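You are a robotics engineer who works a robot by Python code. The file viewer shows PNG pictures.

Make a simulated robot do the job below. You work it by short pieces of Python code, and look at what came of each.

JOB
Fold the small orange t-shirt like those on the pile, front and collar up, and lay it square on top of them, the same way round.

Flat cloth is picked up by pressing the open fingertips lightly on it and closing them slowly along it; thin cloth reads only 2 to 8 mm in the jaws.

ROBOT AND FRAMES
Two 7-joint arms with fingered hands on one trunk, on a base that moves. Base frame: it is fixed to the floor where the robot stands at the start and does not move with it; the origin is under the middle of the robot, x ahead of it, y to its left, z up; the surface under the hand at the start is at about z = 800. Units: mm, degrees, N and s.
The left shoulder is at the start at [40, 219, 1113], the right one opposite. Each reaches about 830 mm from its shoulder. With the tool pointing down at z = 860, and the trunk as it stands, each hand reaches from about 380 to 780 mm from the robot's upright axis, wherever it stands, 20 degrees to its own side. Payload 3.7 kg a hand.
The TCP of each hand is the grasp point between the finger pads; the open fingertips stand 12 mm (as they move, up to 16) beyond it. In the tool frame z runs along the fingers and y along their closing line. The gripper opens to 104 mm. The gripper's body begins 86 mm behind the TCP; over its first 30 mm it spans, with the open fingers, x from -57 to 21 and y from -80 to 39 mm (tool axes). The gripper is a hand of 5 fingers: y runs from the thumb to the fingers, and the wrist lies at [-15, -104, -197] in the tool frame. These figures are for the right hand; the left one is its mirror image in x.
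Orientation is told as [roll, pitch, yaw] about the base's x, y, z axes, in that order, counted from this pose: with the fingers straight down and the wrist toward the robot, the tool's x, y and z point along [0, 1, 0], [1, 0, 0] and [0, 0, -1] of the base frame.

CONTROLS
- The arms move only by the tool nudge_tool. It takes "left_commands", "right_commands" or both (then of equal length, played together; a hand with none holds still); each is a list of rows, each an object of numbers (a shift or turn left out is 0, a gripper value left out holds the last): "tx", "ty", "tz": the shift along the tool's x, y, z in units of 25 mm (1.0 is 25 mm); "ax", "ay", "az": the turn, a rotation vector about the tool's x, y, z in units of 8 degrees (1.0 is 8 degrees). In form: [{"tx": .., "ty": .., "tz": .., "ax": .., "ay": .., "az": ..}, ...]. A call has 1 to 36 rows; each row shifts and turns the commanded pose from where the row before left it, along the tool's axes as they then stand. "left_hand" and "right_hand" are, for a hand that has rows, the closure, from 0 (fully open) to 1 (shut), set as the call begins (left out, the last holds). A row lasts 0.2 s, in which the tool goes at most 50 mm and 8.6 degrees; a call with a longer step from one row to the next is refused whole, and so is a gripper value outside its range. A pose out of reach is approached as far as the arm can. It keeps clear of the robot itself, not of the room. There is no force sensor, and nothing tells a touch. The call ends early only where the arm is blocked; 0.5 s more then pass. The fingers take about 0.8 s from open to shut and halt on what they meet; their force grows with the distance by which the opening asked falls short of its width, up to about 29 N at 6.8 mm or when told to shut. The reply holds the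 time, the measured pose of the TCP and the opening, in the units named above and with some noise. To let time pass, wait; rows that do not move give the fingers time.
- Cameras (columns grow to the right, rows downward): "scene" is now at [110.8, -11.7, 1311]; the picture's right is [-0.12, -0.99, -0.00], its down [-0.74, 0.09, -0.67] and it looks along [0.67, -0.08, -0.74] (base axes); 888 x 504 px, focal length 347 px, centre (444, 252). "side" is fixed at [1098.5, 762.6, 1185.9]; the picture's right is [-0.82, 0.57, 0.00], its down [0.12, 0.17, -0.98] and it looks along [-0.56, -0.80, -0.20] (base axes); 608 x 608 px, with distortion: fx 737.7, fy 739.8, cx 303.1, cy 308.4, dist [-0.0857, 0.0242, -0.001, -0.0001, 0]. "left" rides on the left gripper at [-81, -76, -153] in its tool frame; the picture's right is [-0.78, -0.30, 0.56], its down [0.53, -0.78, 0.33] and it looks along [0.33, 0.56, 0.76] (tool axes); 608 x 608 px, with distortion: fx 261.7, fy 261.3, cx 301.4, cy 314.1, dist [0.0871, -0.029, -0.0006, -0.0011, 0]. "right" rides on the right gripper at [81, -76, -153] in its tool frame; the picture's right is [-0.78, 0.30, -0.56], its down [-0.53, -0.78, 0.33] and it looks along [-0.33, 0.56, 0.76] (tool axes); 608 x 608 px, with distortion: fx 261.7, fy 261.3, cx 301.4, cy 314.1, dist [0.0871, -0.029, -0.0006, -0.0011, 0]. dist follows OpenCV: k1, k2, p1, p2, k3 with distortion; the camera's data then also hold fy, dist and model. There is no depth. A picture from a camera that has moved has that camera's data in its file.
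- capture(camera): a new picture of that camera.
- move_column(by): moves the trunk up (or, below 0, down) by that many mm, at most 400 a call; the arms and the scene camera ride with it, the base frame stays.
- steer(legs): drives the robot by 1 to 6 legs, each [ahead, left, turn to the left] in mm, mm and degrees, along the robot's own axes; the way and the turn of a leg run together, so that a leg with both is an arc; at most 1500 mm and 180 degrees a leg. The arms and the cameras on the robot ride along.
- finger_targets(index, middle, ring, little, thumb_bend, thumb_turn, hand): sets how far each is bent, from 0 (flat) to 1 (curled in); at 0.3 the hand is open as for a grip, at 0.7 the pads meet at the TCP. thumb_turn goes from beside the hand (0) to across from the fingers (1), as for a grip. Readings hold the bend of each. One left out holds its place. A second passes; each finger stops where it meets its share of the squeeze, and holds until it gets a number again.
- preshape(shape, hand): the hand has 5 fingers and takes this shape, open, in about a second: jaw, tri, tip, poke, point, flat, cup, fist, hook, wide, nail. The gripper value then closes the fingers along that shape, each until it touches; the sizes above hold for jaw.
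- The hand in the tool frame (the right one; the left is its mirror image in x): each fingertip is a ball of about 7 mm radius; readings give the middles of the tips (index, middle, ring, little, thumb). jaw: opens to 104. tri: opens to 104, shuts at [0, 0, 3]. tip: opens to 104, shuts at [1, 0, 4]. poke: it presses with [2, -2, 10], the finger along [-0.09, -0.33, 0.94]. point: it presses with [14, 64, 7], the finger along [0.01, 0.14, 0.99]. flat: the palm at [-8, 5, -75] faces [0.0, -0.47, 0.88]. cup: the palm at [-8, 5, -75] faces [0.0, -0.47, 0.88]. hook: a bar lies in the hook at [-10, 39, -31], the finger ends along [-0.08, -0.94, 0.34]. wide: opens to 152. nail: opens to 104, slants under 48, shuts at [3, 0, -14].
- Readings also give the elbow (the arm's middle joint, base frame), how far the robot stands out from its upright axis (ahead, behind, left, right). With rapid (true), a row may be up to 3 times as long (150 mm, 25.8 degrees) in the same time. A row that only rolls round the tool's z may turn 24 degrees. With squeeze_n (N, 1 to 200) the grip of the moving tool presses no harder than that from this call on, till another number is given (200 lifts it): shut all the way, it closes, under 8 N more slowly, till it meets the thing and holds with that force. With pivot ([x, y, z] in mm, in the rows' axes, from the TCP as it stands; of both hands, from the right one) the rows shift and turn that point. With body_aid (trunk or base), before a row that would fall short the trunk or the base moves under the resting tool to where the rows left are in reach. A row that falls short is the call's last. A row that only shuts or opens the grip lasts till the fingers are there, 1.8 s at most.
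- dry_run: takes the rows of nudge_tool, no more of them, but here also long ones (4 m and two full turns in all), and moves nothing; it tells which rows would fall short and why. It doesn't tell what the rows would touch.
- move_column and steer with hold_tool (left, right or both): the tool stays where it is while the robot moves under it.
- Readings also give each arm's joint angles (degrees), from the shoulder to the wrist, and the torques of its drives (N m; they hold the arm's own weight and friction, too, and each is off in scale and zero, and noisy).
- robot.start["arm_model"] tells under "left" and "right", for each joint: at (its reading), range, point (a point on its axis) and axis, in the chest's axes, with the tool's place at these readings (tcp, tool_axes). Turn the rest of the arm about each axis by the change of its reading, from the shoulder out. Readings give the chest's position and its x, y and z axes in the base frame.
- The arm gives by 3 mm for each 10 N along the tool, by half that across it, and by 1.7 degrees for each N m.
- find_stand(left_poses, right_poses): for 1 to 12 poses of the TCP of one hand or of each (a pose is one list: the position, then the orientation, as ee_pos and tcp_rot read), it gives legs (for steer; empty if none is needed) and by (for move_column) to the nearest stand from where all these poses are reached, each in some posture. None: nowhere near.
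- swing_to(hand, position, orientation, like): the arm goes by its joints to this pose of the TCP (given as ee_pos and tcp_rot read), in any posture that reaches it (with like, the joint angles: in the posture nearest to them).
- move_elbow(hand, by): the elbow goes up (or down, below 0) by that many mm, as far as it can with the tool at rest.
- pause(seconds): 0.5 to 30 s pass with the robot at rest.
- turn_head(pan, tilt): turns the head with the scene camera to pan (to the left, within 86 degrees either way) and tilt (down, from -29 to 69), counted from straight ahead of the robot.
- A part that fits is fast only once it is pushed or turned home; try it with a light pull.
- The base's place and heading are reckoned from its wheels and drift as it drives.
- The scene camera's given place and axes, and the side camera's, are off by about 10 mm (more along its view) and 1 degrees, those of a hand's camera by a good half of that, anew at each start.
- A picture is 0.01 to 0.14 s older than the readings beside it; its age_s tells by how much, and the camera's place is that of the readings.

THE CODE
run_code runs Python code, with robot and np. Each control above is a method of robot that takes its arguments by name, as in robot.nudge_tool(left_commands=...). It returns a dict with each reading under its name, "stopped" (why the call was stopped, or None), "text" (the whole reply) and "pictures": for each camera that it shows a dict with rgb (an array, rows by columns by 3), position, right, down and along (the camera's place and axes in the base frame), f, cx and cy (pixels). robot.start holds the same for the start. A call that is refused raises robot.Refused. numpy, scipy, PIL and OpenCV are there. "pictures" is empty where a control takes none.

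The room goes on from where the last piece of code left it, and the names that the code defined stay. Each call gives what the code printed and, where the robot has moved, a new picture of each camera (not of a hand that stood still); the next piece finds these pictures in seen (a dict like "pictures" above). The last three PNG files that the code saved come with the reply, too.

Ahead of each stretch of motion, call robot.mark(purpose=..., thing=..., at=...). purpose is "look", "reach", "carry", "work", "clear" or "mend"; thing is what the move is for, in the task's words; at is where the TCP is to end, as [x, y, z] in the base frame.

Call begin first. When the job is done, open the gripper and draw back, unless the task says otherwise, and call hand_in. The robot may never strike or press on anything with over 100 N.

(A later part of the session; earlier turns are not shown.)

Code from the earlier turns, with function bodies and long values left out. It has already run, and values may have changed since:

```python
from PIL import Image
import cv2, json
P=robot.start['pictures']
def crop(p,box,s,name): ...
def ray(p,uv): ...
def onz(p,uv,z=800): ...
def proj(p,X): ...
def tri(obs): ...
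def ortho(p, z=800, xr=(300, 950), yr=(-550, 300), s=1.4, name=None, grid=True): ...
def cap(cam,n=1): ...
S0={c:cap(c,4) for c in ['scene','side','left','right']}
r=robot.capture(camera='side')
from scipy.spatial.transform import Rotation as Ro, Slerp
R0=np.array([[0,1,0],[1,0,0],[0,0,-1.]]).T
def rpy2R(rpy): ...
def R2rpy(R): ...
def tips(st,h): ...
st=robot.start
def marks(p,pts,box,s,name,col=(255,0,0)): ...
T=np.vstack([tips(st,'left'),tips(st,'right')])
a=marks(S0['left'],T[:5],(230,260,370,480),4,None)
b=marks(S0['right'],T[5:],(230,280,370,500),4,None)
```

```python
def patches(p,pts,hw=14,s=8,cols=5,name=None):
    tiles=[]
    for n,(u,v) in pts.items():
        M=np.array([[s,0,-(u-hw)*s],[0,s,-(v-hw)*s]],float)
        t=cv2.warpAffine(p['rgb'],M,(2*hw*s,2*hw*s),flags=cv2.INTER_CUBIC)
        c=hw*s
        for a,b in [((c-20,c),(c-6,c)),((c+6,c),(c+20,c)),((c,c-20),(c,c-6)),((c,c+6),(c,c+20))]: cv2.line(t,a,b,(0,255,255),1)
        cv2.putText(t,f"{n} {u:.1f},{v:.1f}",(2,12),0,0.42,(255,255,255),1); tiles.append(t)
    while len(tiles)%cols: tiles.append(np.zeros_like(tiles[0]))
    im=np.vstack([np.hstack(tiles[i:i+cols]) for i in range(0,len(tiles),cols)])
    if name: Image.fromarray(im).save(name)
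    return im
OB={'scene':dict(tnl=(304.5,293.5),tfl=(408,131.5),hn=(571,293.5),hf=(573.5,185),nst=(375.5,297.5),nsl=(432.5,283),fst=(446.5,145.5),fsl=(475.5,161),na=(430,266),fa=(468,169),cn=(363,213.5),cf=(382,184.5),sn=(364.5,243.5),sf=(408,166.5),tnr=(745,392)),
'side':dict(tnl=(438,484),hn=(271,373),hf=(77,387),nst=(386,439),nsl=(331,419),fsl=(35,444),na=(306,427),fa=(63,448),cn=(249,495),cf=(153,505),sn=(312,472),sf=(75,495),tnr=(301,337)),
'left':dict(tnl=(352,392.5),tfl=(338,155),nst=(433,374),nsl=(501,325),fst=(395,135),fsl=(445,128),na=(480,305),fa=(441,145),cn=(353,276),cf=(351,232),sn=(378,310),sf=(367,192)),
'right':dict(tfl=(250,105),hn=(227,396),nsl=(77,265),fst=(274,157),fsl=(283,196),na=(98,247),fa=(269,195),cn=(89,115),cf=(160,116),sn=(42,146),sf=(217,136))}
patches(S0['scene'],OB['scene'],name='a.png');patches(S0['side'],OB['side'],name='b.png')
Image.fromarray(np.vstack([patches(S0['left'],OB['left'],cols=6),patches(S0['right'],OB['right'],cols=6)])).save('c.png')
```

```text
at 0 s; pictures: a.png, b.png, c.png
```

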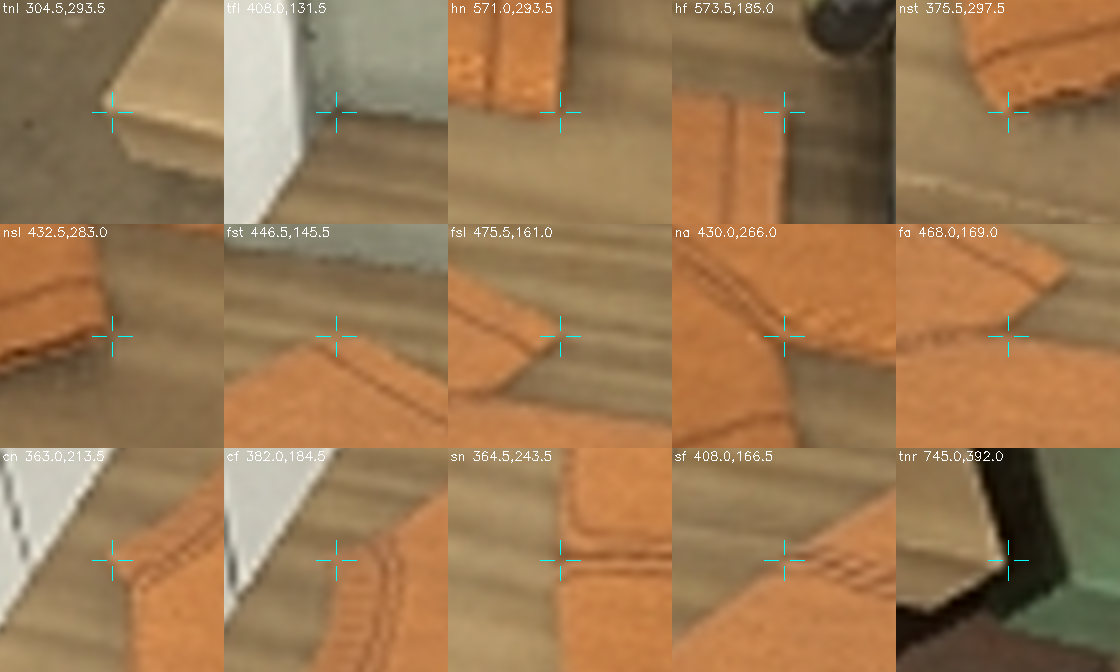

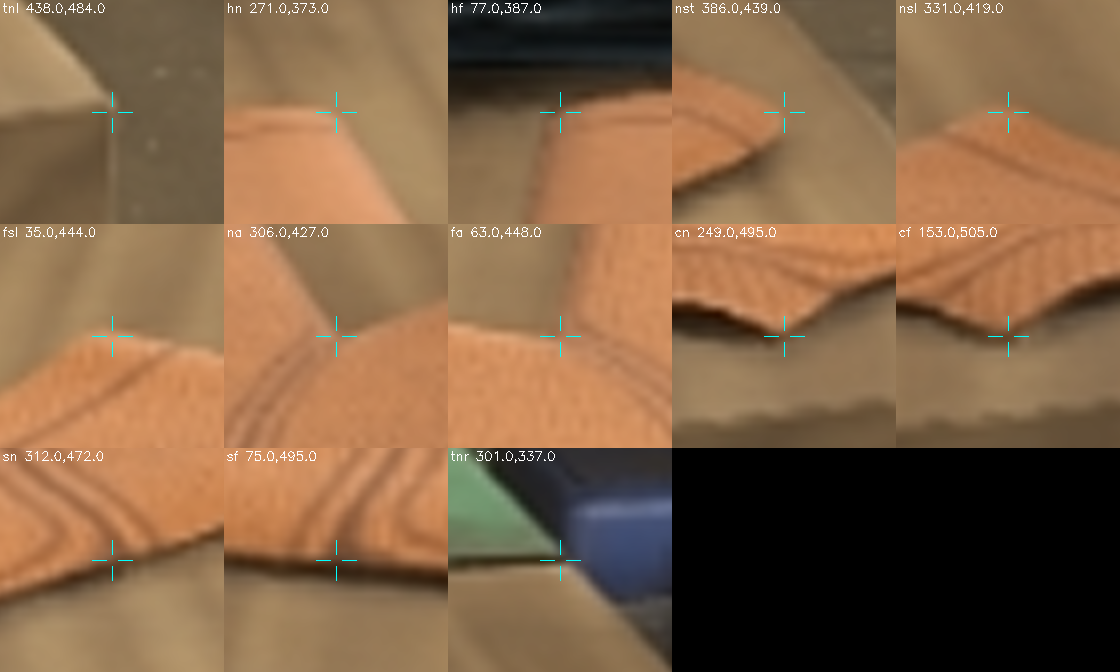

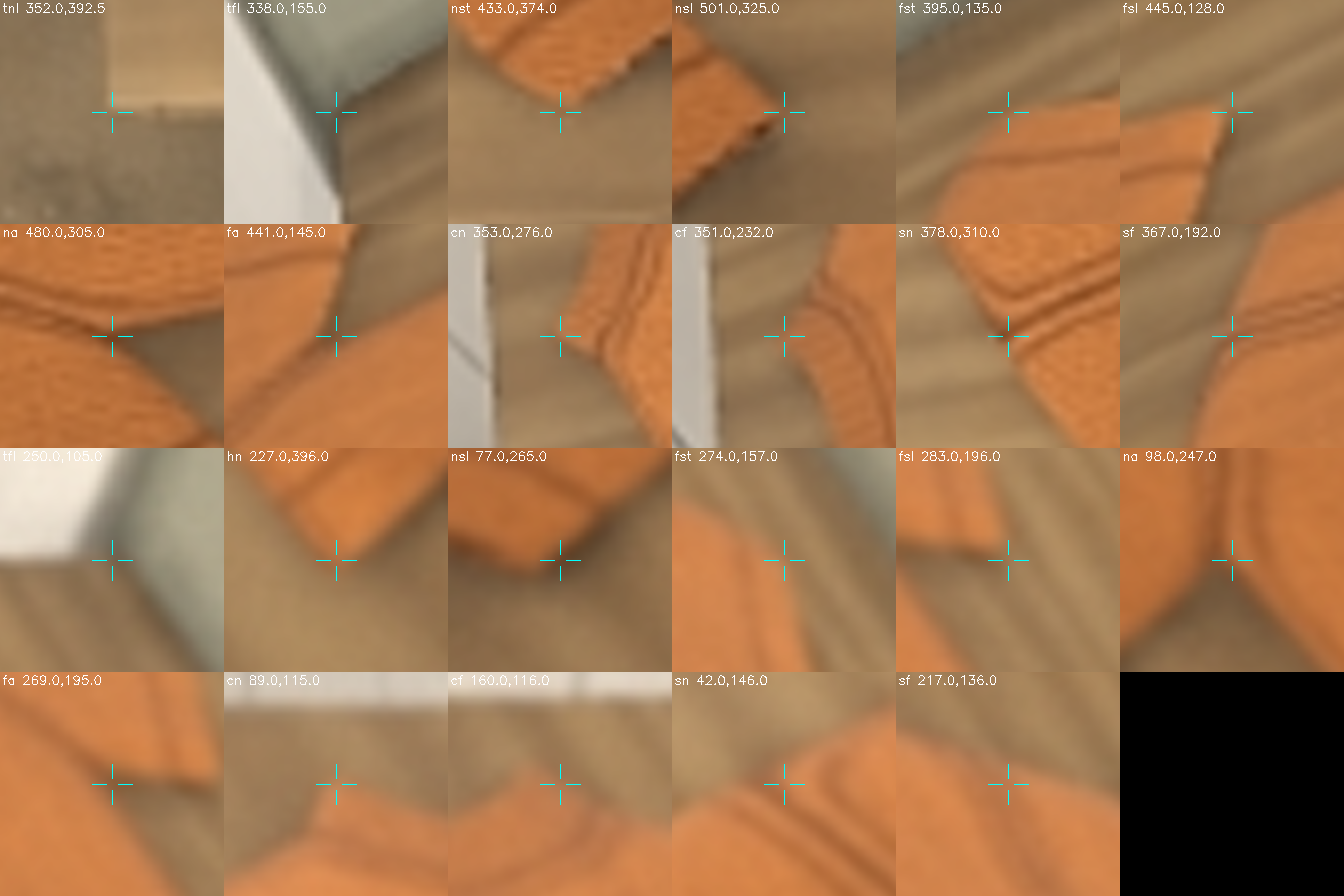

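```python
from scipy.optimize import least_squares
OB={'scene':dict(tnl=(303.3,292.2),tfl=(407.3,131.0),hn=(570.6,293.5),hf=(573.6,183.7),nst=(374.5,297.3),nsl=(431.8,282),fst=(447,145.3),fsl=(475.2,160.5),na=(430,266.3),fa=(467.7,168.8),cn=(363.2,211.5),cf=(382.3,183),sn=(364.5,242.8),sf=(408.8,166.2),tnr=(744.5,392.5)),
'side':dict(tnl=(437.8,483),hn=(270.5,373),hf=(76,386.8),nst=(386.3,439.7),nsl=(329.5,418.7),fsl=(32.5,443.7),na=(305.3,427.5),fa=(63.3,448),cn=(249,495),cf=(152.8,505),sn=(313,471.7),sf=(75.3,494.5),tnr=(301.3,337.3)),
'left':dict(tnl=(351.5,392),tfl=(337.7,153.7),nst=(433.8,373.5),nsl=(500.5,324.8),fst=(394.5,135.5),fsl=(444.3,127.7),na=(480.8,304.8),fa=(440.3,145.3),cn=(353.3,276.2),cf=(351.5,232.8),sn=(377.6,310),sf=(366.5,191.7)),
'right':dict(tfl=(249.7,104.7),hn=(227.8,396.8),nsl=(74.5,266.7),fst=(272,155),fsl=(282.7,195),na=(96.7,247.3),fa=(267,193.5),cn=(87.8,114.5),cf=(157.3,113.7),sn=(40,145),sf=(211.5,131.7))}
def px(x,y,box,s): return (x/s+box[0]-.5,y/s+box[1]-.5)
FT=[('side',0,px(777,332,(230,180),5)),('side',1,px(828,355,(230,180),5)),('side',2,px(882,342,(230,180),5)),('side',3,px(938,259,(230,180),5)),('side',4,px(1162,298,(230,180),5)),
('side',5,px(143,324,(230,180),5)),('side',6,px(105,320,(230,180),5)),('side',9,px(432,294,(230,180),5)),
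('scene',0,px(381,188,(240,120),6)),('scene',1,px(301,197,(240,120),6)),('scene',4,px(240,558,(240,120),6)),
('scene',5,px(636-540,204,(565,140),6)),('scene',6,px(713-540,200,(565,140),6)),('scene',7,px(782-540,178,(565,140),6)),('scene',9,px(918-540,565,(565,140),6)),
('left',0,px(243,154,(230,260),4)),('left',1,px(189,199,(230,260),4)),('left',2,px(123,228,(230,260),4)),('left',4,px(425,760,(230,260),4)),
('right',5,px(897-560,98,(230,280),4)),('right',6,px(956-560,146,(230,280),4)),('right',7,px(1026-560,176,(230,280),4)),('right',9,px(682-560,785,(230,280),4))]
cams=['scene','side','left','right']
def corr(p,c):
    # c: shift (right, down, along) and rotvec in the camera's own axes (deg)
    B=np.stack([p['right'],p['down'],p['along']],1).astype(float)
    U,_,Vt=np.linalg.svd(B);B=U@Vt
    q=dict(p); q['position']=np.array(p['position'])+B@c[:3]
    B2=B@Ro.from_rotvec(np.radians(c[3:6])).as_matrix()
    q['right'],q['down'],q['along']=B2.T
    return q
names=list(OB['scene']); tabl=['tnl','tfl','tnr']
X0=np.array([onz(S0['scene'],OB['scene'][n],803)[:2] for n in names])
def unpack(x): return x[:24].reshape(4,6),x[24:30].reshape(2,3),x[30],x[31],x[32:].reshape(-1,2)
def res(x,show=False):
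    C,To,zt,zc,X=unpack(x); r=[]
    Q={c:corr(S0[c],C[i]) for i,c in enumerate(cams)}
    Q['left']['position']=Q['left']['position']+To[0];Q['right']['position']=Q['right']['position']+To[1]
    for c in cams:
        for n,uv in OB[c].items():
            e=proj(Q[c],[*X[names.index(n)],zt if n in tabl else zt+zc])[0]-uv
            if show and np.abs(e).max()>1.2: print(c,n,e)
            r+=list(e/0.7)
    for c,i,uv in FT:
        e=proj(Q[c],T[i]+To[i//5])[0]-uv
        if show: print(c,i,e)
        r+=list(e/(2.0 if c in('left','right') else 1.2))
    for i in range(4):
        k=1 if i<2 else 0.6
        r+=list(C[i,:3]/(k*np.array([6,6,10])))+list(C[i,3:]/(0.7*k))
    r+=list(To.ravel()/2.5); r+=[(zt-800)/5,(zc-5)/3]
    return np.array(r)
x0=np.r_[np.zeros(30),800,5,X0.ravel()]
sol=least_squares(res,x0,loss='soft_l1'); res(sol.x,True)
C,To,zt,zc,X=unpack(sol.x); np.set_printoptions(precision=2,suppress=True)
print(C,To,zt,zc); LM=dict(zip(names,X))
CC=dict(zip(cams,C))
e=LM['tnl']-LM['tnr']; print('edge',np.degrees(np.arctan2(e[1],e[0]))-90,np.linalg.norm(e)); e=LM['tfl']-LM['tnl']; print(np.degrees(np.arctan2(e[1],e[0])),np.linalg.norm(e))
e=LM['hf']-LM['hn']; print(np.degrees(np.arctan2(e[1],e[0])),np.linalg.norm(e))
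print(LM)
```

```text
side nsl [-2.2  1.9]
side fsl [0.4 2.8]
side cf [-0.2 -1.3]
right sn [-1.4  0.3]
side 0 [2.  0.9]
side 1 [ 0.4 -1.5]
side 2 [ 0.  -0.5]
side 3 [0.5 0.7]
side 4 [-1.1 -0.4]
side 5 [0.1 0.7]
side 6 [1.3 0.5]
side 9 [-0.3 -1.1]
scene 0 [0.  0.3]
scene 1 [ 0.1 -0.7]
scene 4 [ 0.4 -0.7]
scene 5 [-0.1  0.4]
scene 6 [-0.4 -0.5]
scene 7 [0.8 0.1]
scene 9 [-0.  0.]
left 0 [1.1 1.6]
left 1 [-0.2 -0.5]
left 2 [-1.2  1.1]
left 4 [-0.8 -1.4]
right 5 [-1.5  1.1]
right 6 [0.5 0.1]
right 7 [0.2 1.9]
right 9 [ 3.  -2.9]
[[-0.9  -6.98  6.48 -0.27 -0.52  0.52]
 [-0.68 -0.12  7.15 -0.56  0.23  0.45]
 [-2.81 -0.34 -6.93 -0.18  0.19 -0.07]
 [ 3.67 -2.32  8.78  0.97 -0.43 -0.36]] [[-0.69 -3.81 -5.57]
 [-0.05  8.56  2.03]] 802.0911704654144 4.198042455989088
edge -21.982621315992333 704.7944260718742
-21.847991061744562 578.5844451693139
-22.042255882452217 323.516237674885
{'tnl': array([512.15, 200.01]), 'tfl': array([1049.17,  -15.31]), 'hn': array([ 442.94, -268.92]), 'hf': array([ 742.81, -390.33]), 'nst': array([481.05,  72.78]), 'nsl': array([500.37, -30.63]), 'fst': array([ 951.95, -117.7 ]), 'fsl': array([ 871.35, -179.91]), 'na': array([537.44, -30.14]), 'fa': array([ 839.25, -153.3 ]), 'cn': array([709.19, 100.  ]), 'cf': array([807.22,  58.45]), 'sn': array([616.4,  93.3]), 'sf': array([870.62, -10.63]), 'tnr': array([ 248.32, -453.55])}
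at 0 s; pictures: none, as the robot has not moved
```

```python
TH=-22.0
def Rz(a): return Ro.from_euler('z',a,degrees=True).as_matrix()
RT=Rz(TH)
def t2b(p): return np.array(p,float)@RT.T
def b2t(p): return np.array(p,float)@RT
def fix(p,cam): return corr(p,CC[cam])
for n,x in LM.items(): print(n,b2t([*x,0])[:2])
def orthoT(p,z=806,ur=(380,1000),vr=(-380,420),s=1.5,name=None,pts=None,g=50):
    q=dict(p)
    for k in('position','right','down','along'): q[k]=b2t(p[k])
    im=ortho(q,z,ur,vr,s)
    if pts is not None:
        for a in pts: cv2.circle(im,(int((vr[1]-a[1])*s),int((ur[1]-a[0])*s)),3,(0,0,255),-1)
    if name: Image.fromarray(im).save(name)
    return im
F={c:fix(S0[c],c) for c in cams}
orthoT(F['scene'],name='a.png')
orthoT(F['scene'],z=862,ur=(650,1020),vr=(-380,-50),s=2.5,name='b.png')
orthoT(F['side'],z=862,ur=(650,1020),vr=(-380,-50),s=2.5,name='c.png')
```

```text
tnl [399.93 377.3 ]
tfl [978.51 378.83]
hn [511.42 -83.41]
hf [834.94 -83.65]
nst [418.76 247.69]
nsl [475.41 159.04]
fst [926.72 247.47]
fsl [875.3 159.6]
na [509.59 173.39]
fa [835.56 172.25]
cn [620.09 358.38]
cf [726.55 356.58]
sn [536.56 317.42]
sf [811.2  316.29]
tnr [ 400.14 -327.5 ]
at 0 s; pictures: a.png, b.png, c.png
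```

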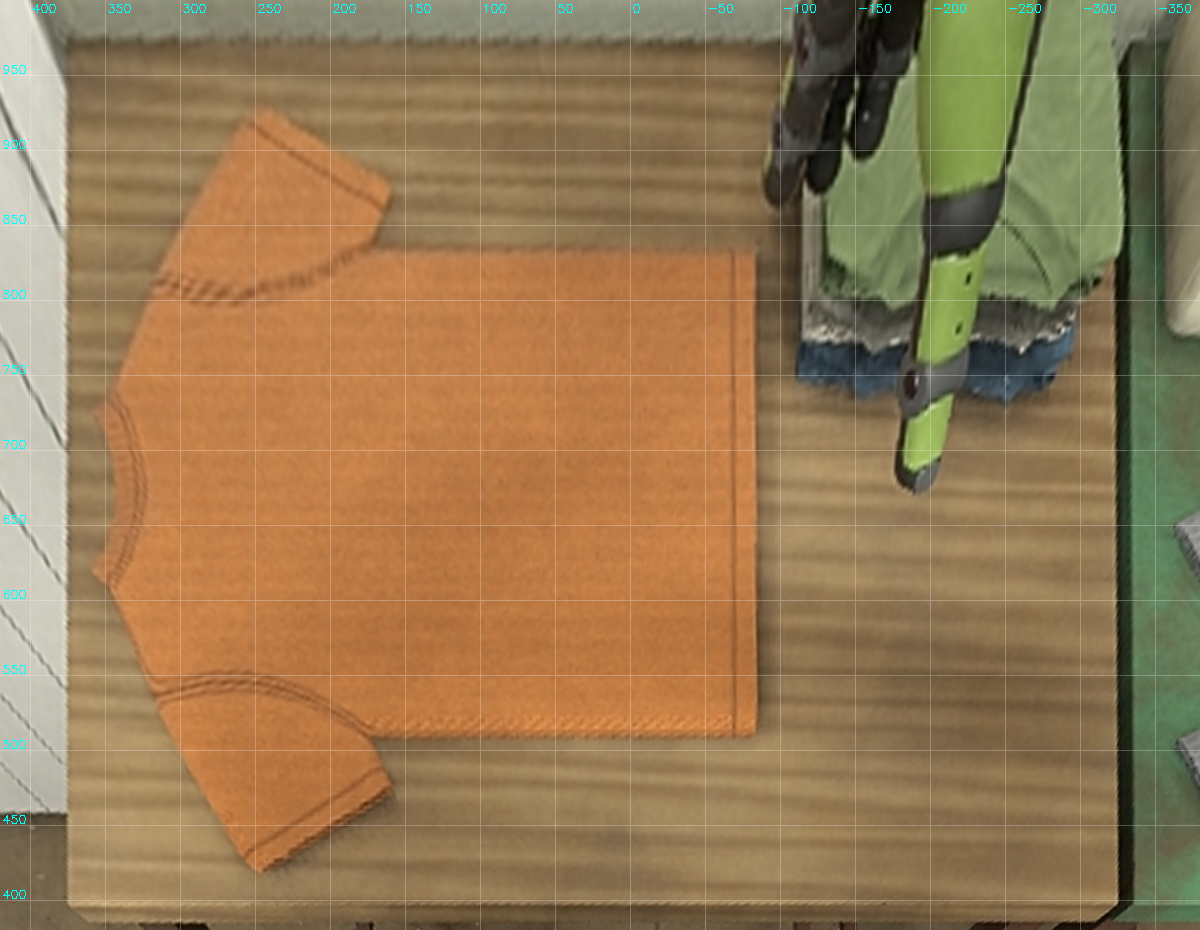

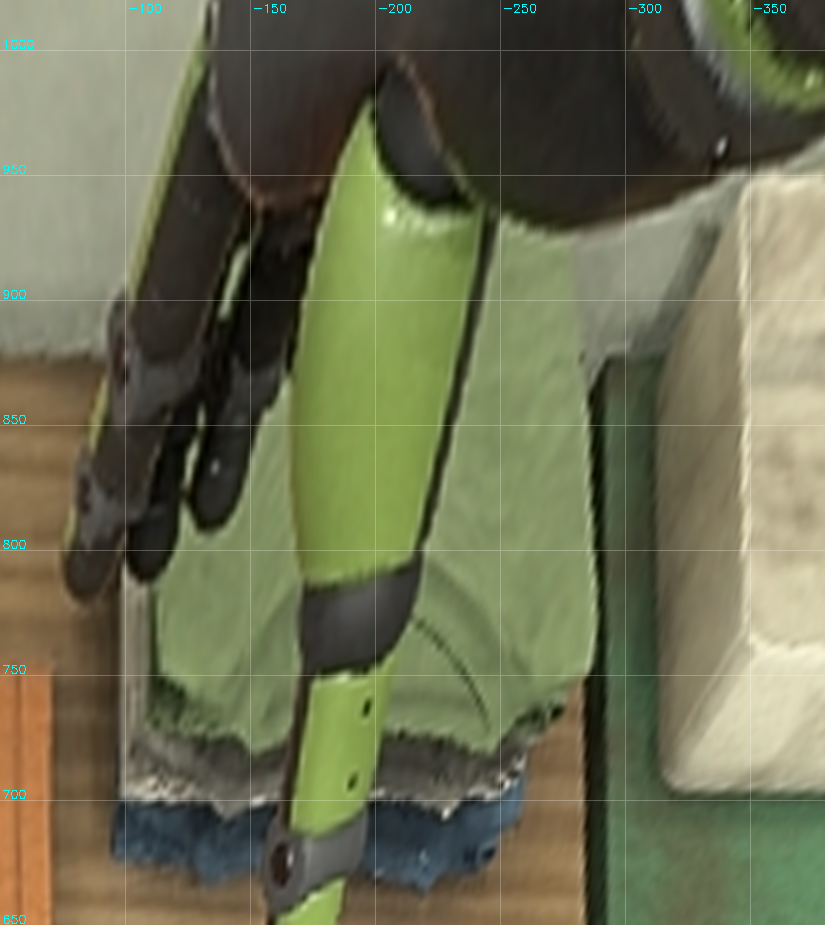

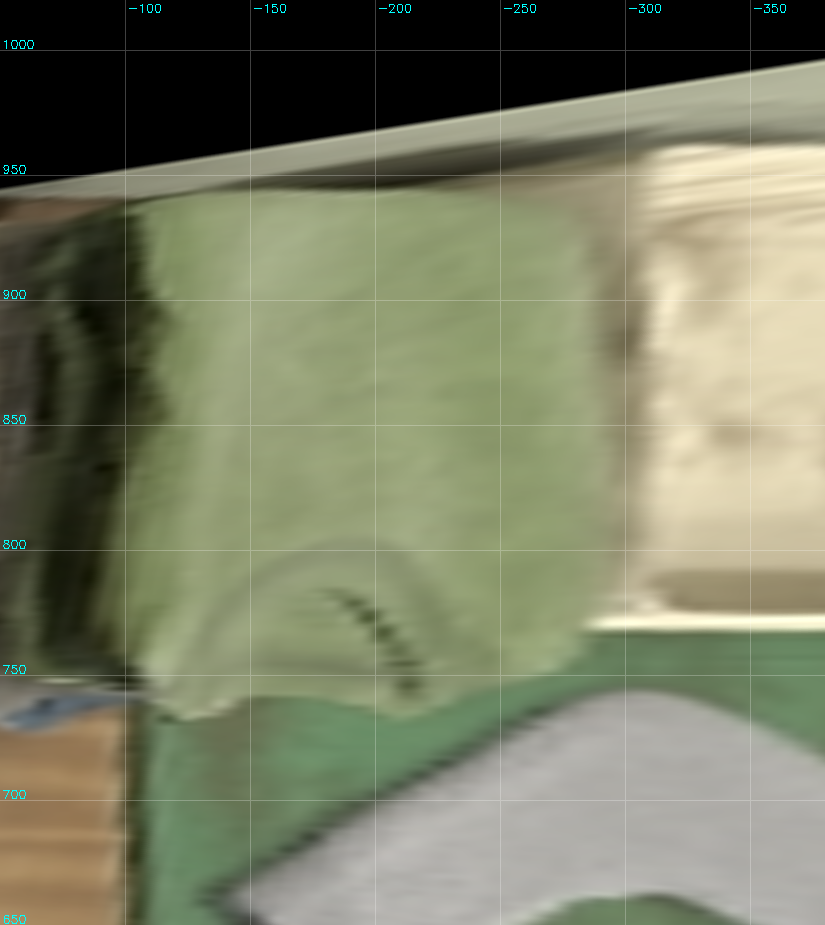

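```python
AM=robot.start['arm_model']
def fk(h,q):
    m=AM[h]; R=np.eye(3); t=np.zeros(3); pts=[]
    for i in range(7):
        a=np.array(m['axis'][i]);a=a/np.linalg.norm(a);p=np.array(m['point'][i])
        pts.append(R@p+t)
        Ri=Ro.from_rotvec(a*np.radians(q[i]-m['at'][i])).as_matrix()
        t=R@(p-Ri@p)+t; R=R@Ri
    return R@np.array(m['tcp'])+t, R@np.array(m['tool_axes']).T, np.array(pts)
def ik(h,p,R,q0,w=0.02):
    rg=np.array(AM[h]['range']); q0=np.clip(q0,rg[:,0]+2.1,rg[:,1]-2.1)
    def f(q):
        a,b,_=fk(h,q); return np.r_[a-p,Ro.from_matrix(b@R.T).as_rotvec()*200,w*(q-q0)]
    s=least_squares(f,q0,bounds=(rg[:,0]+2,rg[:,1]-2),max_nfev=60)
    return s.x,np.linalg.norm(s.fun[:6])
def TR(yaw=0,pitch=0,roll=0):
    # tool orientation in the table's axes; pitch>0: fingers point ahead
    return Rz(yaw)@Ro.from_euler('y',-pitch,degrees=True).as_matrix()@Ro.from_euler('x',roll,degrees=True).as_matrix()@R0
def rows_from(p0,Rs0,poses):
    rows=[];p=np.array(p0,float);R=Rs0
    for p1,R1 in poses:
        d=R.T@(np.array(p1)-p)/25; a=np.degrees(Ro.from_matrix(R.T@R1).as_rotvec())/8
        rows.append(dict(tx=float(d[0]),ty=float(d[1]),tz=float(d[2]),ax=float(a[0]),ay=float(a[1]),az=float(a[2]))); p=np.array(p1,float);R=R1
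    return rows
def virt(stand,p,R):
    # a pose in table axes, seen from a stand (u,v,heading to table), put before the robot as it stands now
    x,y,hd=st['robot x, y, heading']; M=Rz(hd)@Rz(-stand[2])
    return M@(np.array(p,float)-[stand[0],stand[1],0])+[x,y,0],M@R
def dry(h,poses):
    r=robot.dry_run(**{h+'_commands':rows_from(st[h+'_ee_pos'],rpy2R(st[h+'_tcp_rot']),poses)}); return r
for ur in (40,90,130):
    sd=(ur,70,0)
    r=dry('left',[virt(sd,p,R) for p,R in [((455,215,900),TR(15)),((455,215,813),TR(15)),((590,215,945),TR(0,-10)),((725,215,830),TR(-20,-25)),((890,215,880),TR(-25)),((890,215,813),TR(-25)),((755,215,945),TR(0,20)),((620,215,830),TR(20,40))]])
    print(ur,r['text'])
print(r.keys())
# the base's rim and the table's legs
o=tri([(F['left'],(505,545)),(F['left'],(505,545.1))]) if False else None
for n,c,uv in [('leg nl foot','scene',(385,420)),('leg nr foot','scene',(575,476)),('leg green foot','scene',(600,483))]: print(n,b2t(onz(F[c],uv,0)))
for z in (200,250,300): print(z,onz(F['scene'],(450,488),z),onz(F['left'],(540,480),z),onz(F['left'],(506,545),z),onz(F['right'],(30,458),z),onz(F['right'],(60,520),z))
```

```text
40 left hand would fall short: row 4, 5, 6, 7 (row 4: the arm is stretched; short by 26.0 mm and 4.0 degrees; another posture of the arm reaches the last pose; with body_aid the robot looks for a place from which the rows are in reach)
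left fingertips at the last pose, as now bent (base frame): [[623.0, 155.0, 866.0], [619.0, 171.0, 866.0], [611.0, 187.0, 870.0], [592.0, 196.0, 882.0], [536.0, 130.0, 792.0]]
90 left hand would fall short: row 5, 6, 7 (row 5: the arm is stretched; short by 126.0 mm and 19.0 degrees; another posture of the arm reaches the last pose; with body_aid the robot looks for a place from which the rows are in reach)
left fingertips at the last pose, as now bent (base frame): [[573.0, 155.0, 866.0], [569.0, 171.0, 866.0], [561.0, 187.0, 870.0], [542.0, 196.0, 882.0], [486.0, 130.0, 792.0]]
130 left hand would fall short: row 1, 2, 5, 6 (row 1: joint 4 at its end (1 is at the shoulder); short by 52.0 mm and 3.0 degrees; another posture of the arm reaches the last pose; with body_aid the robot looks for a place from which the rows are in reach)
left fingertips at the last pose, as now bent (base frame): [[533.0, 155.0, 866.0], [529.0, 171.0, 866.0], [521.0, 187.0, 869.0], [502.0, 196.0, 882.0], [446.0, 130.0, 791.0]]
dict_keys(['stopped', 'text', 'left hand would fall short', 'left fingertips at the last pose, as now bent (base frame)', 'pictures'])
leg nl foot [423.47 349.94   0.  ]
leg nr foot [ 420.36 -300.86    0.  ]
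leg green foot [ 421.02 -377.21    0.  ]
200 [268.81 -31.87 200.  ] [271.92  43.93 200.  ] [169.31 202.84 200.  ] [263.62 -72.14 200.  ] [ 172.88 -208.44  200.  ]
250 [262.12 -30.98 250.  ] [277.66  44.11 250.  ] [179.99 195.38 250.  ] [268.33 -77.35 250.  ] [ 182.19 -206.72  250.  ]
300 [255.44 -30.08 300.  ] [283.4  44.3 300. ] [190.66 187.92 300.  ] [273.03 -82.55 300.  ] [ 191.5 -205.   300. ]
at 0 s; pictures: scene, side
```

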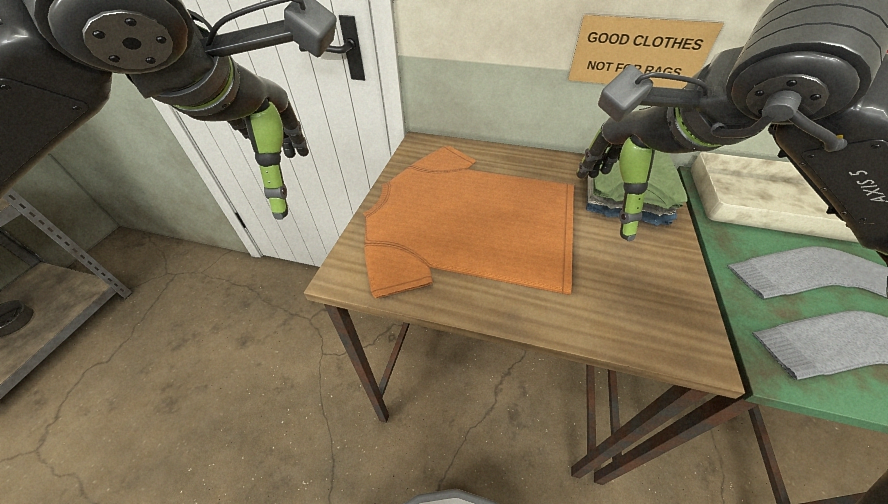

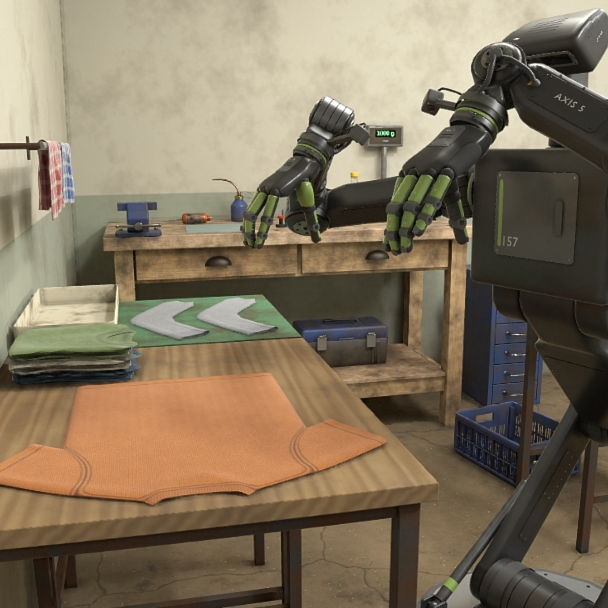

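```python
sd=(75,75,0)
for h,ps in {'left':[((462,227,880),TR(20)),((462,227,815),TR(20)),((590,227,940),TR(0,-8)),((720,227,830),TR(-20,-20))],'right':[((528,-62,880),TR(0)),((528,-62,815),TR(0)),((590,-62,875),TR(0,-8)),((640,-62,830),TR(0,-20))]}.items():
    print(dry(h,[virt(sd,p,R) for p,R in ps])['text'])
robot.mark(purpose='reach',thing='orange t-shirt',at=[float(a) for a in t2b((462,227,880))])
d=Rz(11)@(t2b((75,75,0))-[-1.5,-0.1,0])/0.994
st=robot.steer(legs=[[float(d[0]),float(d[1]),-21.9]])
print(st['text'])
```

```text
every row is in reach
left fingertips at the last pose, as now bent (base frame): [[691.0, 127.0, 809.0], [697.0, 143.0, 807.0], [705.0, 158.0, 811.0], [714.0, 171.0, 829.0], [590.0, 171.0, 849.0]]
every row is in reach
right fingertips at the last pose, as now bent (base frame): [[616.0, -132.0, 809.0], [616.0, -149.0, 807.0], [618.0, -166.0, 811.0], [622.0, -181.0, 830.0], [506.0, -137.0, 850.0]]
time_s: 1.7
left_ee_pos: [583.8, -13.4, 1080.9]
left_tcp_rot: [0.5, -0.2, -22.1]
left_finger_gap: 103.7
left_shape: jaw
left_bend: [0.3, 0.3, 0.3, 0.3, 0.3, 0.97]
left_fingertips: [[-6.2, 57.6, 3.0], [10.7, 59.5, 3.6], [28.6, 60.1, 0.0], [43.1, 56.6, -18.1], [-0.2, -59.1, 1.3]]
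left_joint angles: [93.4, 37.0, -60.5, 113.0, 67.5, -106.5, 65.4]
left_joint torques: [14.85, 0.74, 6.64, -1.33, -0.77, 0.4, -0.01]
left_elbow: [528.1, 295.0, 1137.9]
right_ee_pos: [397.0, -350.5, 1036.1]
right_tcp_rot: [0.0, 0.5, -22.2]
right_finger_gap: 103.7
right_shape: jaw
right_bend: [0.3, 0.3, 0.3, 0.3, 0.3, 0.97]
right_fingertips: [[6.5, 58.5, 3.5], [-11.3, 59.6, 3.6], [-27.8, 59.5, 0.2], [-42.7, 57.2, -18.7], [-0.3, -58.9, 1.5]]
right_joint angles: [69.9, 57.7, -37.3, 127.3, -111.5, 106.3, -126.6]
right_joint torques: [10.09, 2.92, 4.76, -0.77, -0.78, -0.63, -0.08]
right_elbow: [119.0, -484.9, 1065.9]
trunk travel left (down, up): [-350.0, 121.0]
robot x, y, heading: [102.9, 40.9, -22.0]
stands out: [540.0, 370.0, 470.0, 560.0]
chest position: [100.0, 39.5, 1112.3]
chest axes: [[0.9277, -0.3734, -0.0007], [0.3734, 0.9277, 0.0011], [0.0003, -0.0013, 1.0]]
head pan, tilt: [-7.1, 47.8]
at 2 s; pictures: scene, right, left, side
```

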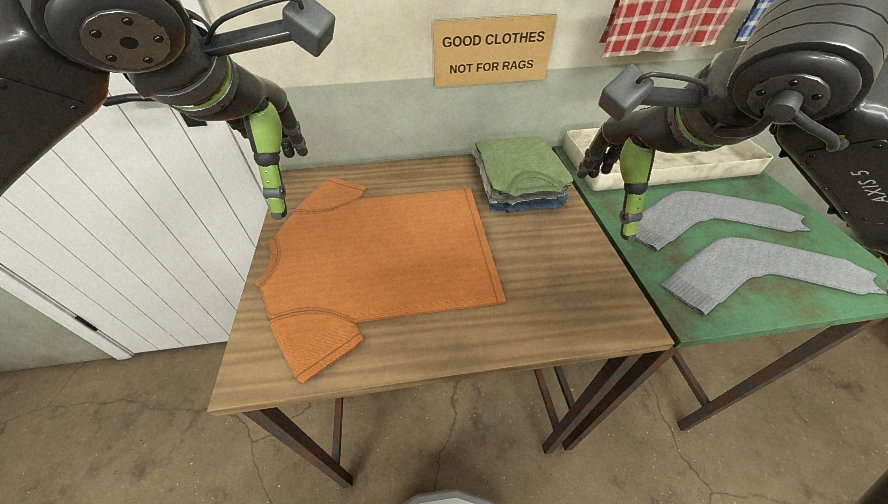

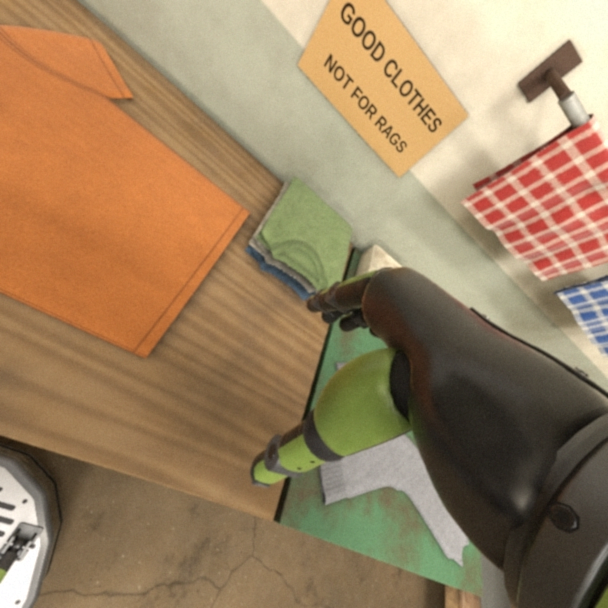

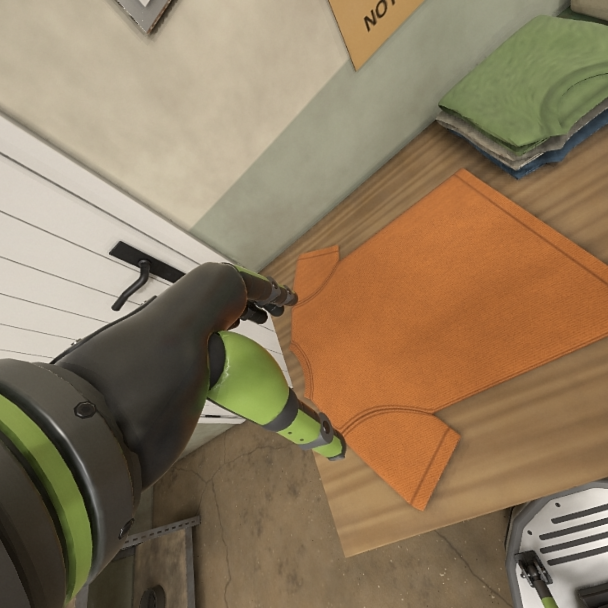

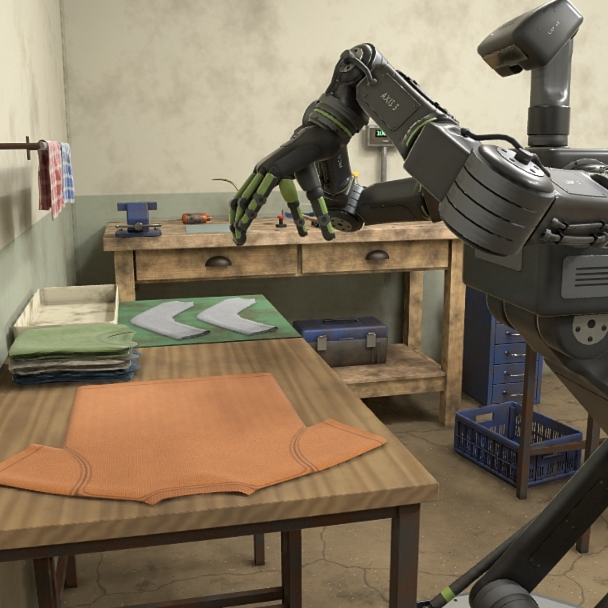

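```python
S1={c:cap(c,4) for c in cams}; F1={c:fix(S1[c],c) for c in cams}
pts=[b2t([*x,0]) for x in LM.values()]
orthoT(F1['scene'],name='a.png',pts=pts)
a=[orthoT(F1[c],z=865,ur=(680,1000),vr=(-330,-70),s=1.8) for c in('scene','left','right')]
Image.fromarray(np.hstack(a)).save('b.png')
a=Image.fromarray(S1['left']['rgb']).crop((428,0,608,190)).resize((720,760),Image.LANCZOS)
b=Image.fromarray(S1['scene']['rgb']).crop((462,125,582,220)).resize((720,570),Image.LANCZOS)
im=Image.new('RGB',(1440,760));im.paste(a,(0,0));im.paste(b,(720,0));im.save('c.png')
```

```text
at 2 s; pictures: a.png, b.png, c.png
```

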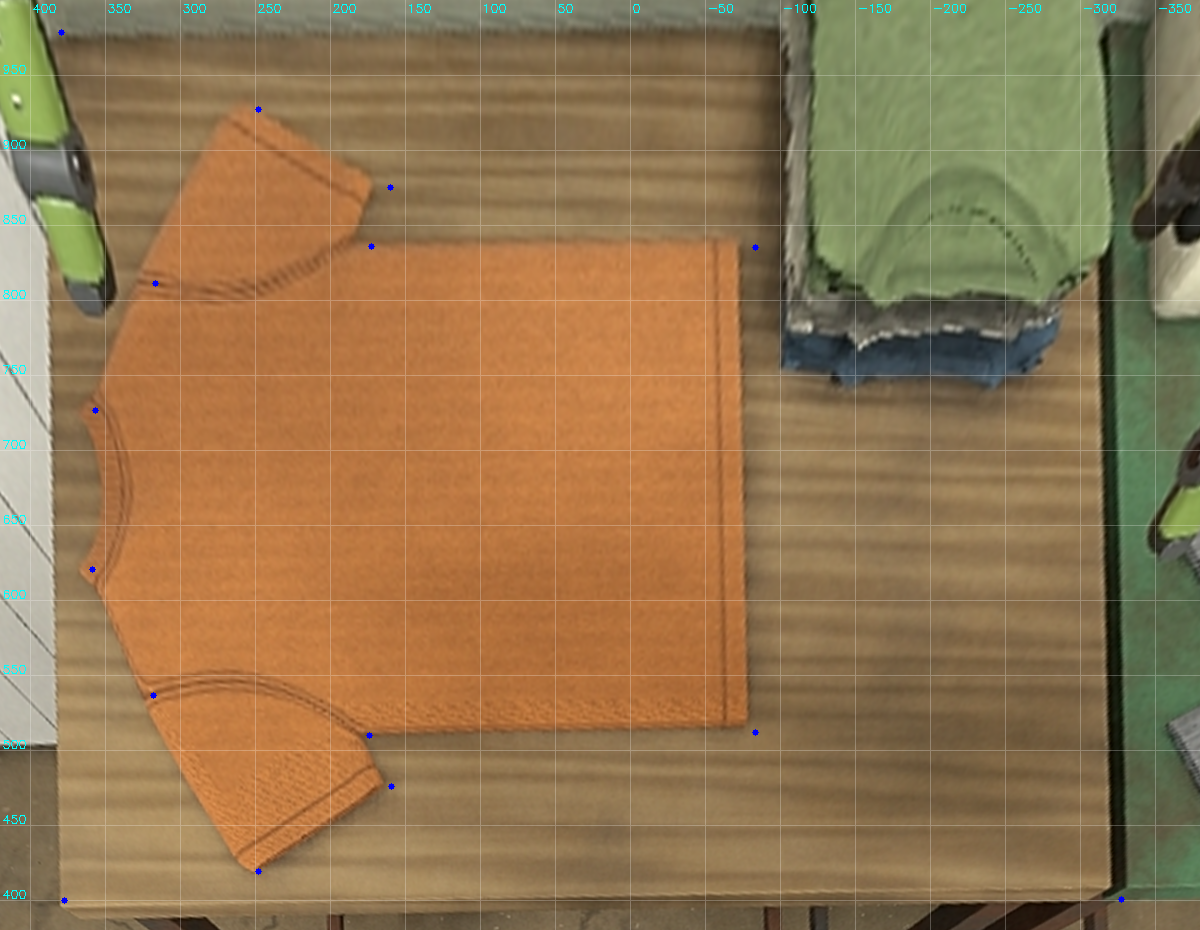

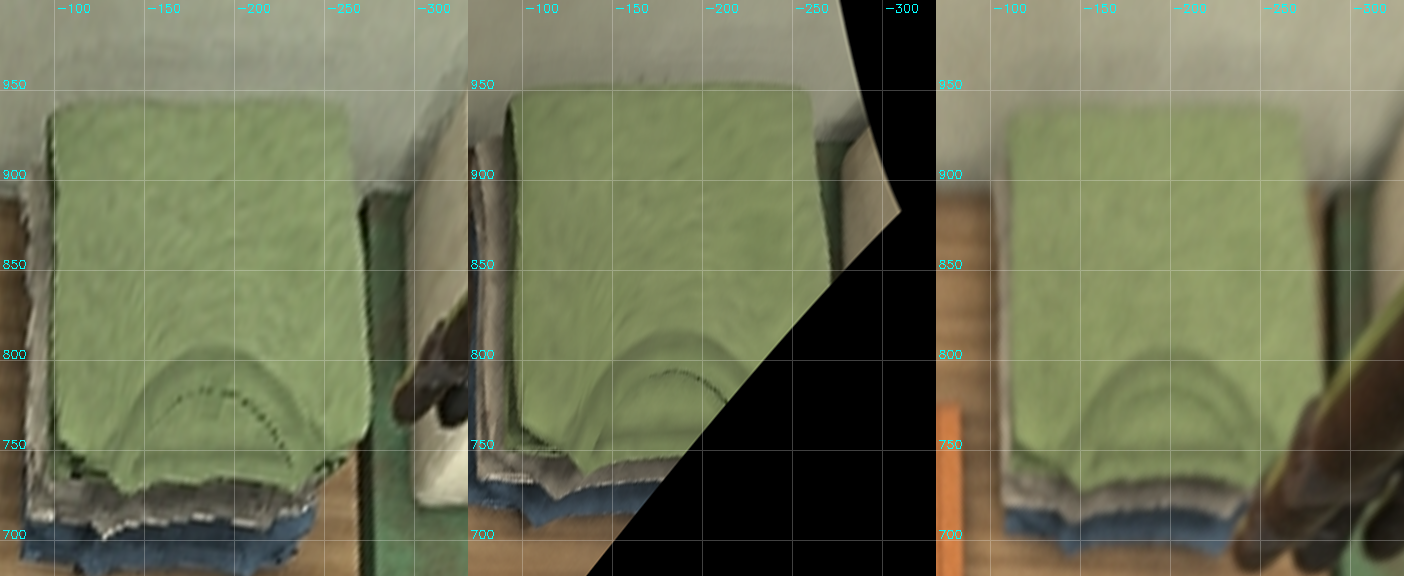

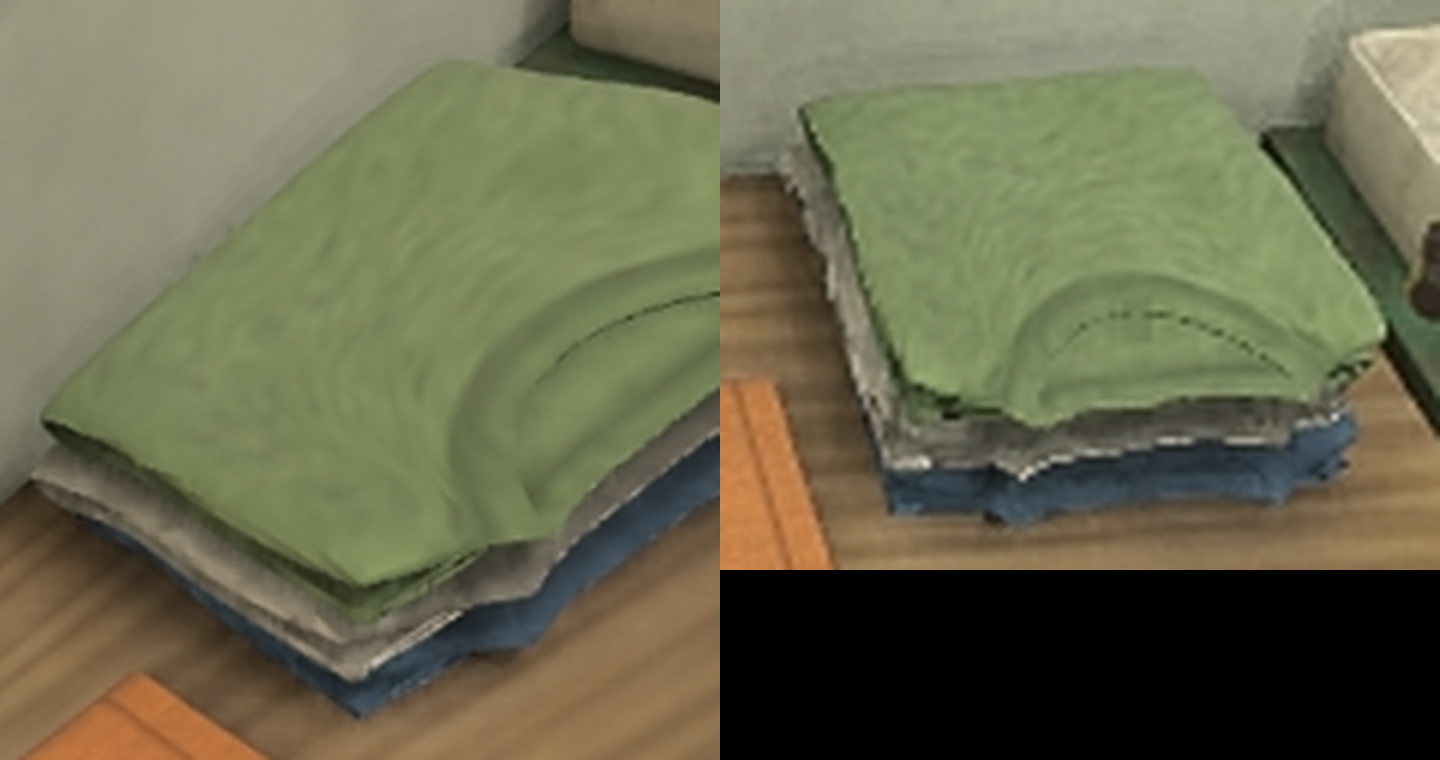

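```python
OD=np.zeros(3)   # told = Rz(OD[2]) true + OD[:2], in table axes
def t2b(p): return (np.array(p,float)@Rz(OD[2]).T+[OD[0],OD[1],0])@RT.T
def b2t(p): return (np.array(p,float)@RT-[OD[0],OD[1],0])@Rz(OD[2])
def R2b(R): return RT@Rz(OD[2])@R
def R2t(R): return (RT@Rz(OD[2])).T@R
def camT(p,cam):
    q=fix(p,cam); M=RT if cam=='side' else RT@Rz(OD[2])
    q['position']=q['position']@RT if cam=='side' else b2t(q['position'])
    for k in('right','down','along'): q[k]=q[k]@M
    return q
def oT(q,z=806,ur=(380,1000),vr=(-380,420),s=1.5,name=None,pts=None,grid=True):
    im=ortho(q,z,ur,vr,s,grid=grid)
    if pts is not None:
        for a in pts: cv2.circle(im,(int((vr[1]-a[1])*s),int((ur[1]-a[0])*s)),3,(0,0,255),-1)
    if name: Image.fromarray(im).save(name)
    return im
LT={n:(np.r_[x,0]@RT)[:2] for n,x in LM.items()}
def register(p,obs):
    global OD
    OD=np.zeros(3); q=camT(p,'scene')
    A=np.array([LT[n] for n in obs]); B=np.array([onz(q,uv,802.1 if n in tabl else 806.3)[:2] for n,uv in obs.items()])
    f=lambda x:(A@Rz(x[2])[:2,:2].T+x[:2]-B).ravel()
    s=least_squares(f,np.zeros(3)); OD=s.x; print('OD',OD,'res',s.fun)
OD=np.array([4,2,0.8]); q=camT(S1['scene'],'scene')
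g={n:tuple(proj(q,[*LT[n],802.1 if n in tabl else 806.3])[0]) for n in LT}
patches(S1['scene'],g,name='a.png')
```

```text
at 2 s; pictures: a.png
```

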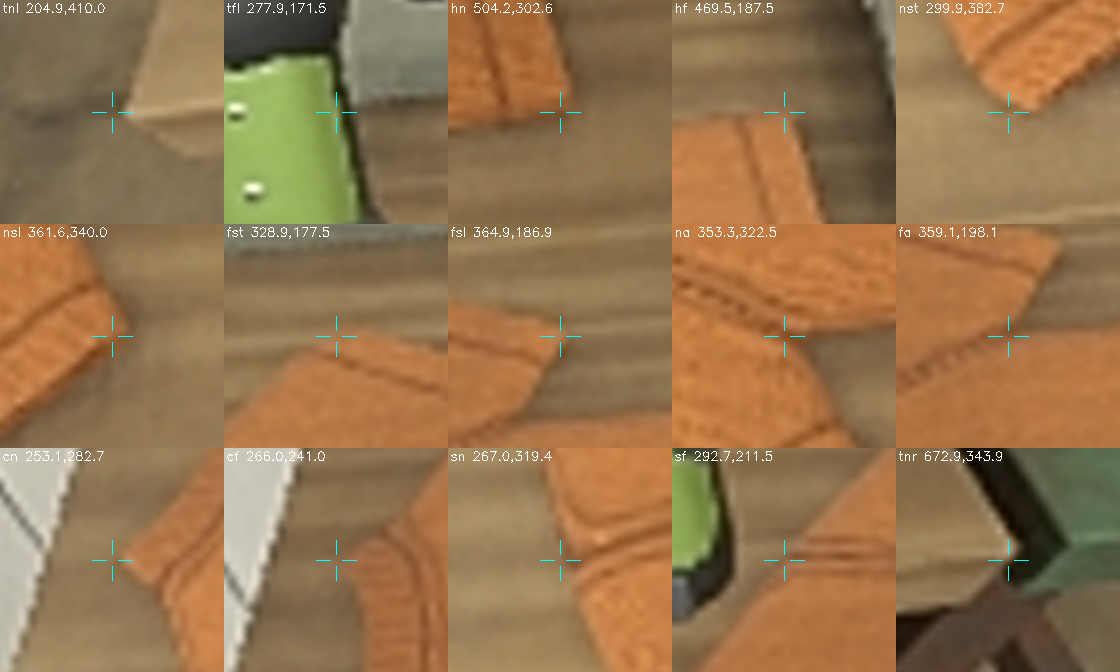

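```python
register(S1['scene'],dict(tnl=(207,409.6),hn=(505.9,302.7),hf=(469.7,187.8),nst=(302.5,382.7),nsl=(363.5,338.7),fsl=(365.5,187),na=(354.6,322.5),fa=(359.3,198.1),cn=(255,282.2),cf=(268.3,240.3),sn=(268.6,319.2),sf=(293.6,211),tnr=(673.7,343.7)))
from scipy.interpolate import CubicSpline
H=('left','right')
def meas(h): return b2t(st[h+'_ee_pos']),R2t(rpy2R(st[h+'_tcp_rot']))
CMD={}
def sync(h=None):
    for k in ([h] if h else H): CMD[k]=meas(k)
sync()
def path(h,wps,n,ease=True):
    Ps=[CMD[h][0]]+[np.array(w[0],float) for w in wps]; Rs=[CMD[h][1]]+[w[1] for w in wps]
    d=[max(np.linalg.norm(Ps[i+1]-Ps[i]),4*np.degrees(Ro.from_matrix(Rs[i].T@Rs[i+1]).magnitude()),1e-3) for i in range(len(wps))]
    s=np.r_[0,np.cumsum(d)];s/=s[-1]
    t=np.arange(1,n+1)/n
    if ease: t=0.5*t+0.5*(0.5-0.5*np.cos(np.pi*t))
    t=np.clip(t,0,1)
    return list(zip(CubicSpline(s,np.array(Ps),bc_type='natural')(t),Slerp(s,Ro.from_matrix(np.array(Rs)))(t).as_matrix()))
def ypr(R):
    e=Ro.from_matrix(R@R0.T).as_euler('ZYX',degrees=True); return np.array([e[0],-e[1],e[2]])
def tipsT(h): return b2t(tips(st,h))
def rep(hs=H):
    for h in hs:
        p,R=meas(h); print(h,'at',p.round(1),'ypr',ypr(R).round(1),'err',(p-CMD[h][0]).round(1),'gap',st[h+'_finger_gap'],'bend',st[h+'_bend'],'\n   tipz',tipsT(h)[:,2].round(1),'tips',st[h+'_fingertips'],'\n   tq',st[h+'_joint torques'],'q',st[h+'_joint angles'])
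def play(left=None,right=None,lh=None,rh=None,test=False,quiet=False,**kw):
    global st
    a={}
    for h,ps in(('left',left),('right',right)):
        if ps is not None: a[h+'_commands']=rows_from(*CMD[h],ps)
    if test:
        r=robot.dry_run(**a); print(r['text'].split('\n')[0] if 'short' not in r['text'] else r['text']); return 'short' not in r['text']
    if lh is not None: a['left_hand']=float(lh)
    if rh is not None: a['right_hand']=float(rh)
    st=robot.nudge_tool(**a,**kw)
    for h,ps in(('left',left),('right',right)):
        if ps is not None: CMD[h]=(np.array(ps[-1][0],float),ps[-1][1])
    if st['stopped']: print('STOPPED',st['stopped'])
    if not quiet: rep([h for h,ps in(('left',left),('right',right)) if ps is not None])
    return st['stopped'] is None
def mark(purpose,p,thing='orange t-shirt'): robot.mark(purpose=purpose,thing=thing,at=[round(float(a),1) for a in t2b(p)])
L=path('left',[((460,226,845),TR(20))],12); Rr=path('right',[((531,-60,845),TR(0))],12)
if play(L,Rr,test=True):
    mark('reach',(460,226,817))
    play(L,Rr,lh=0.66,rh=0.70)
```

```text
OD [ 4.29 -0.6   0.83] res [-0.11  0.39  0.91  0.53  1.38 -1.98  0.59  1.48 -1.64  0.55  0.74 -0.8
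  0.53 -0.23  0.32 -1.68 -0.63  0.89 -1.17  2.06  0.09  0.23 -1.31 -0.5
  0.28 -0.94]
every row is in reach
left at [460.5 227.  845.6] ypr [20.1  0.1  0. ] err [0.5 1.  0.6] gap 36.0 bend [0.57, 0.56, 0.56, 0.56, 0.56, 1.0] 
   tipz [841.2 840.  845.3 857.  842. ] tips [[-5.5, 24.7, 4.4], [11.4, 24.6, 5.6], [27.0, 24.7, 0.3], [43.1, 27.7, -11.4], [-0.4, -24.4, 3.6]] 
   tq [12.96, 3.1, 6.4, 1.54, -0.68, -0.19, 0.0] q [72.3, 44.5, -88.2, 136.6, 38.4, -104.8, 107.2]
right at [531.9 -59.7 845.8] ypr [-0.1 -0.1 -0.1] err [0.9 0.3 0.8] gap 30.3 bend [0.58, 0.58, 0.58, 0.58, 0.58, 1.0] 
   tipz [841.5 841.7 845.8 858.2 842.7] tips [[5.8, 21.8, 4.3], [-11.2, 23.0, 4.1], [-26.8, 23.2, 0.0], [-42.9, 25.0, -12.4], [-0.8, -22.4, 3.1]] 
   tq [11.91, 1.93, 5.89, 2.6, -0.77, -0.28, 0.04] q [55.7, 40.6, -64.2, 122.3, -146.1, 91.7, -112.7]
at 5 s; pictures: scene, right, left, side
```

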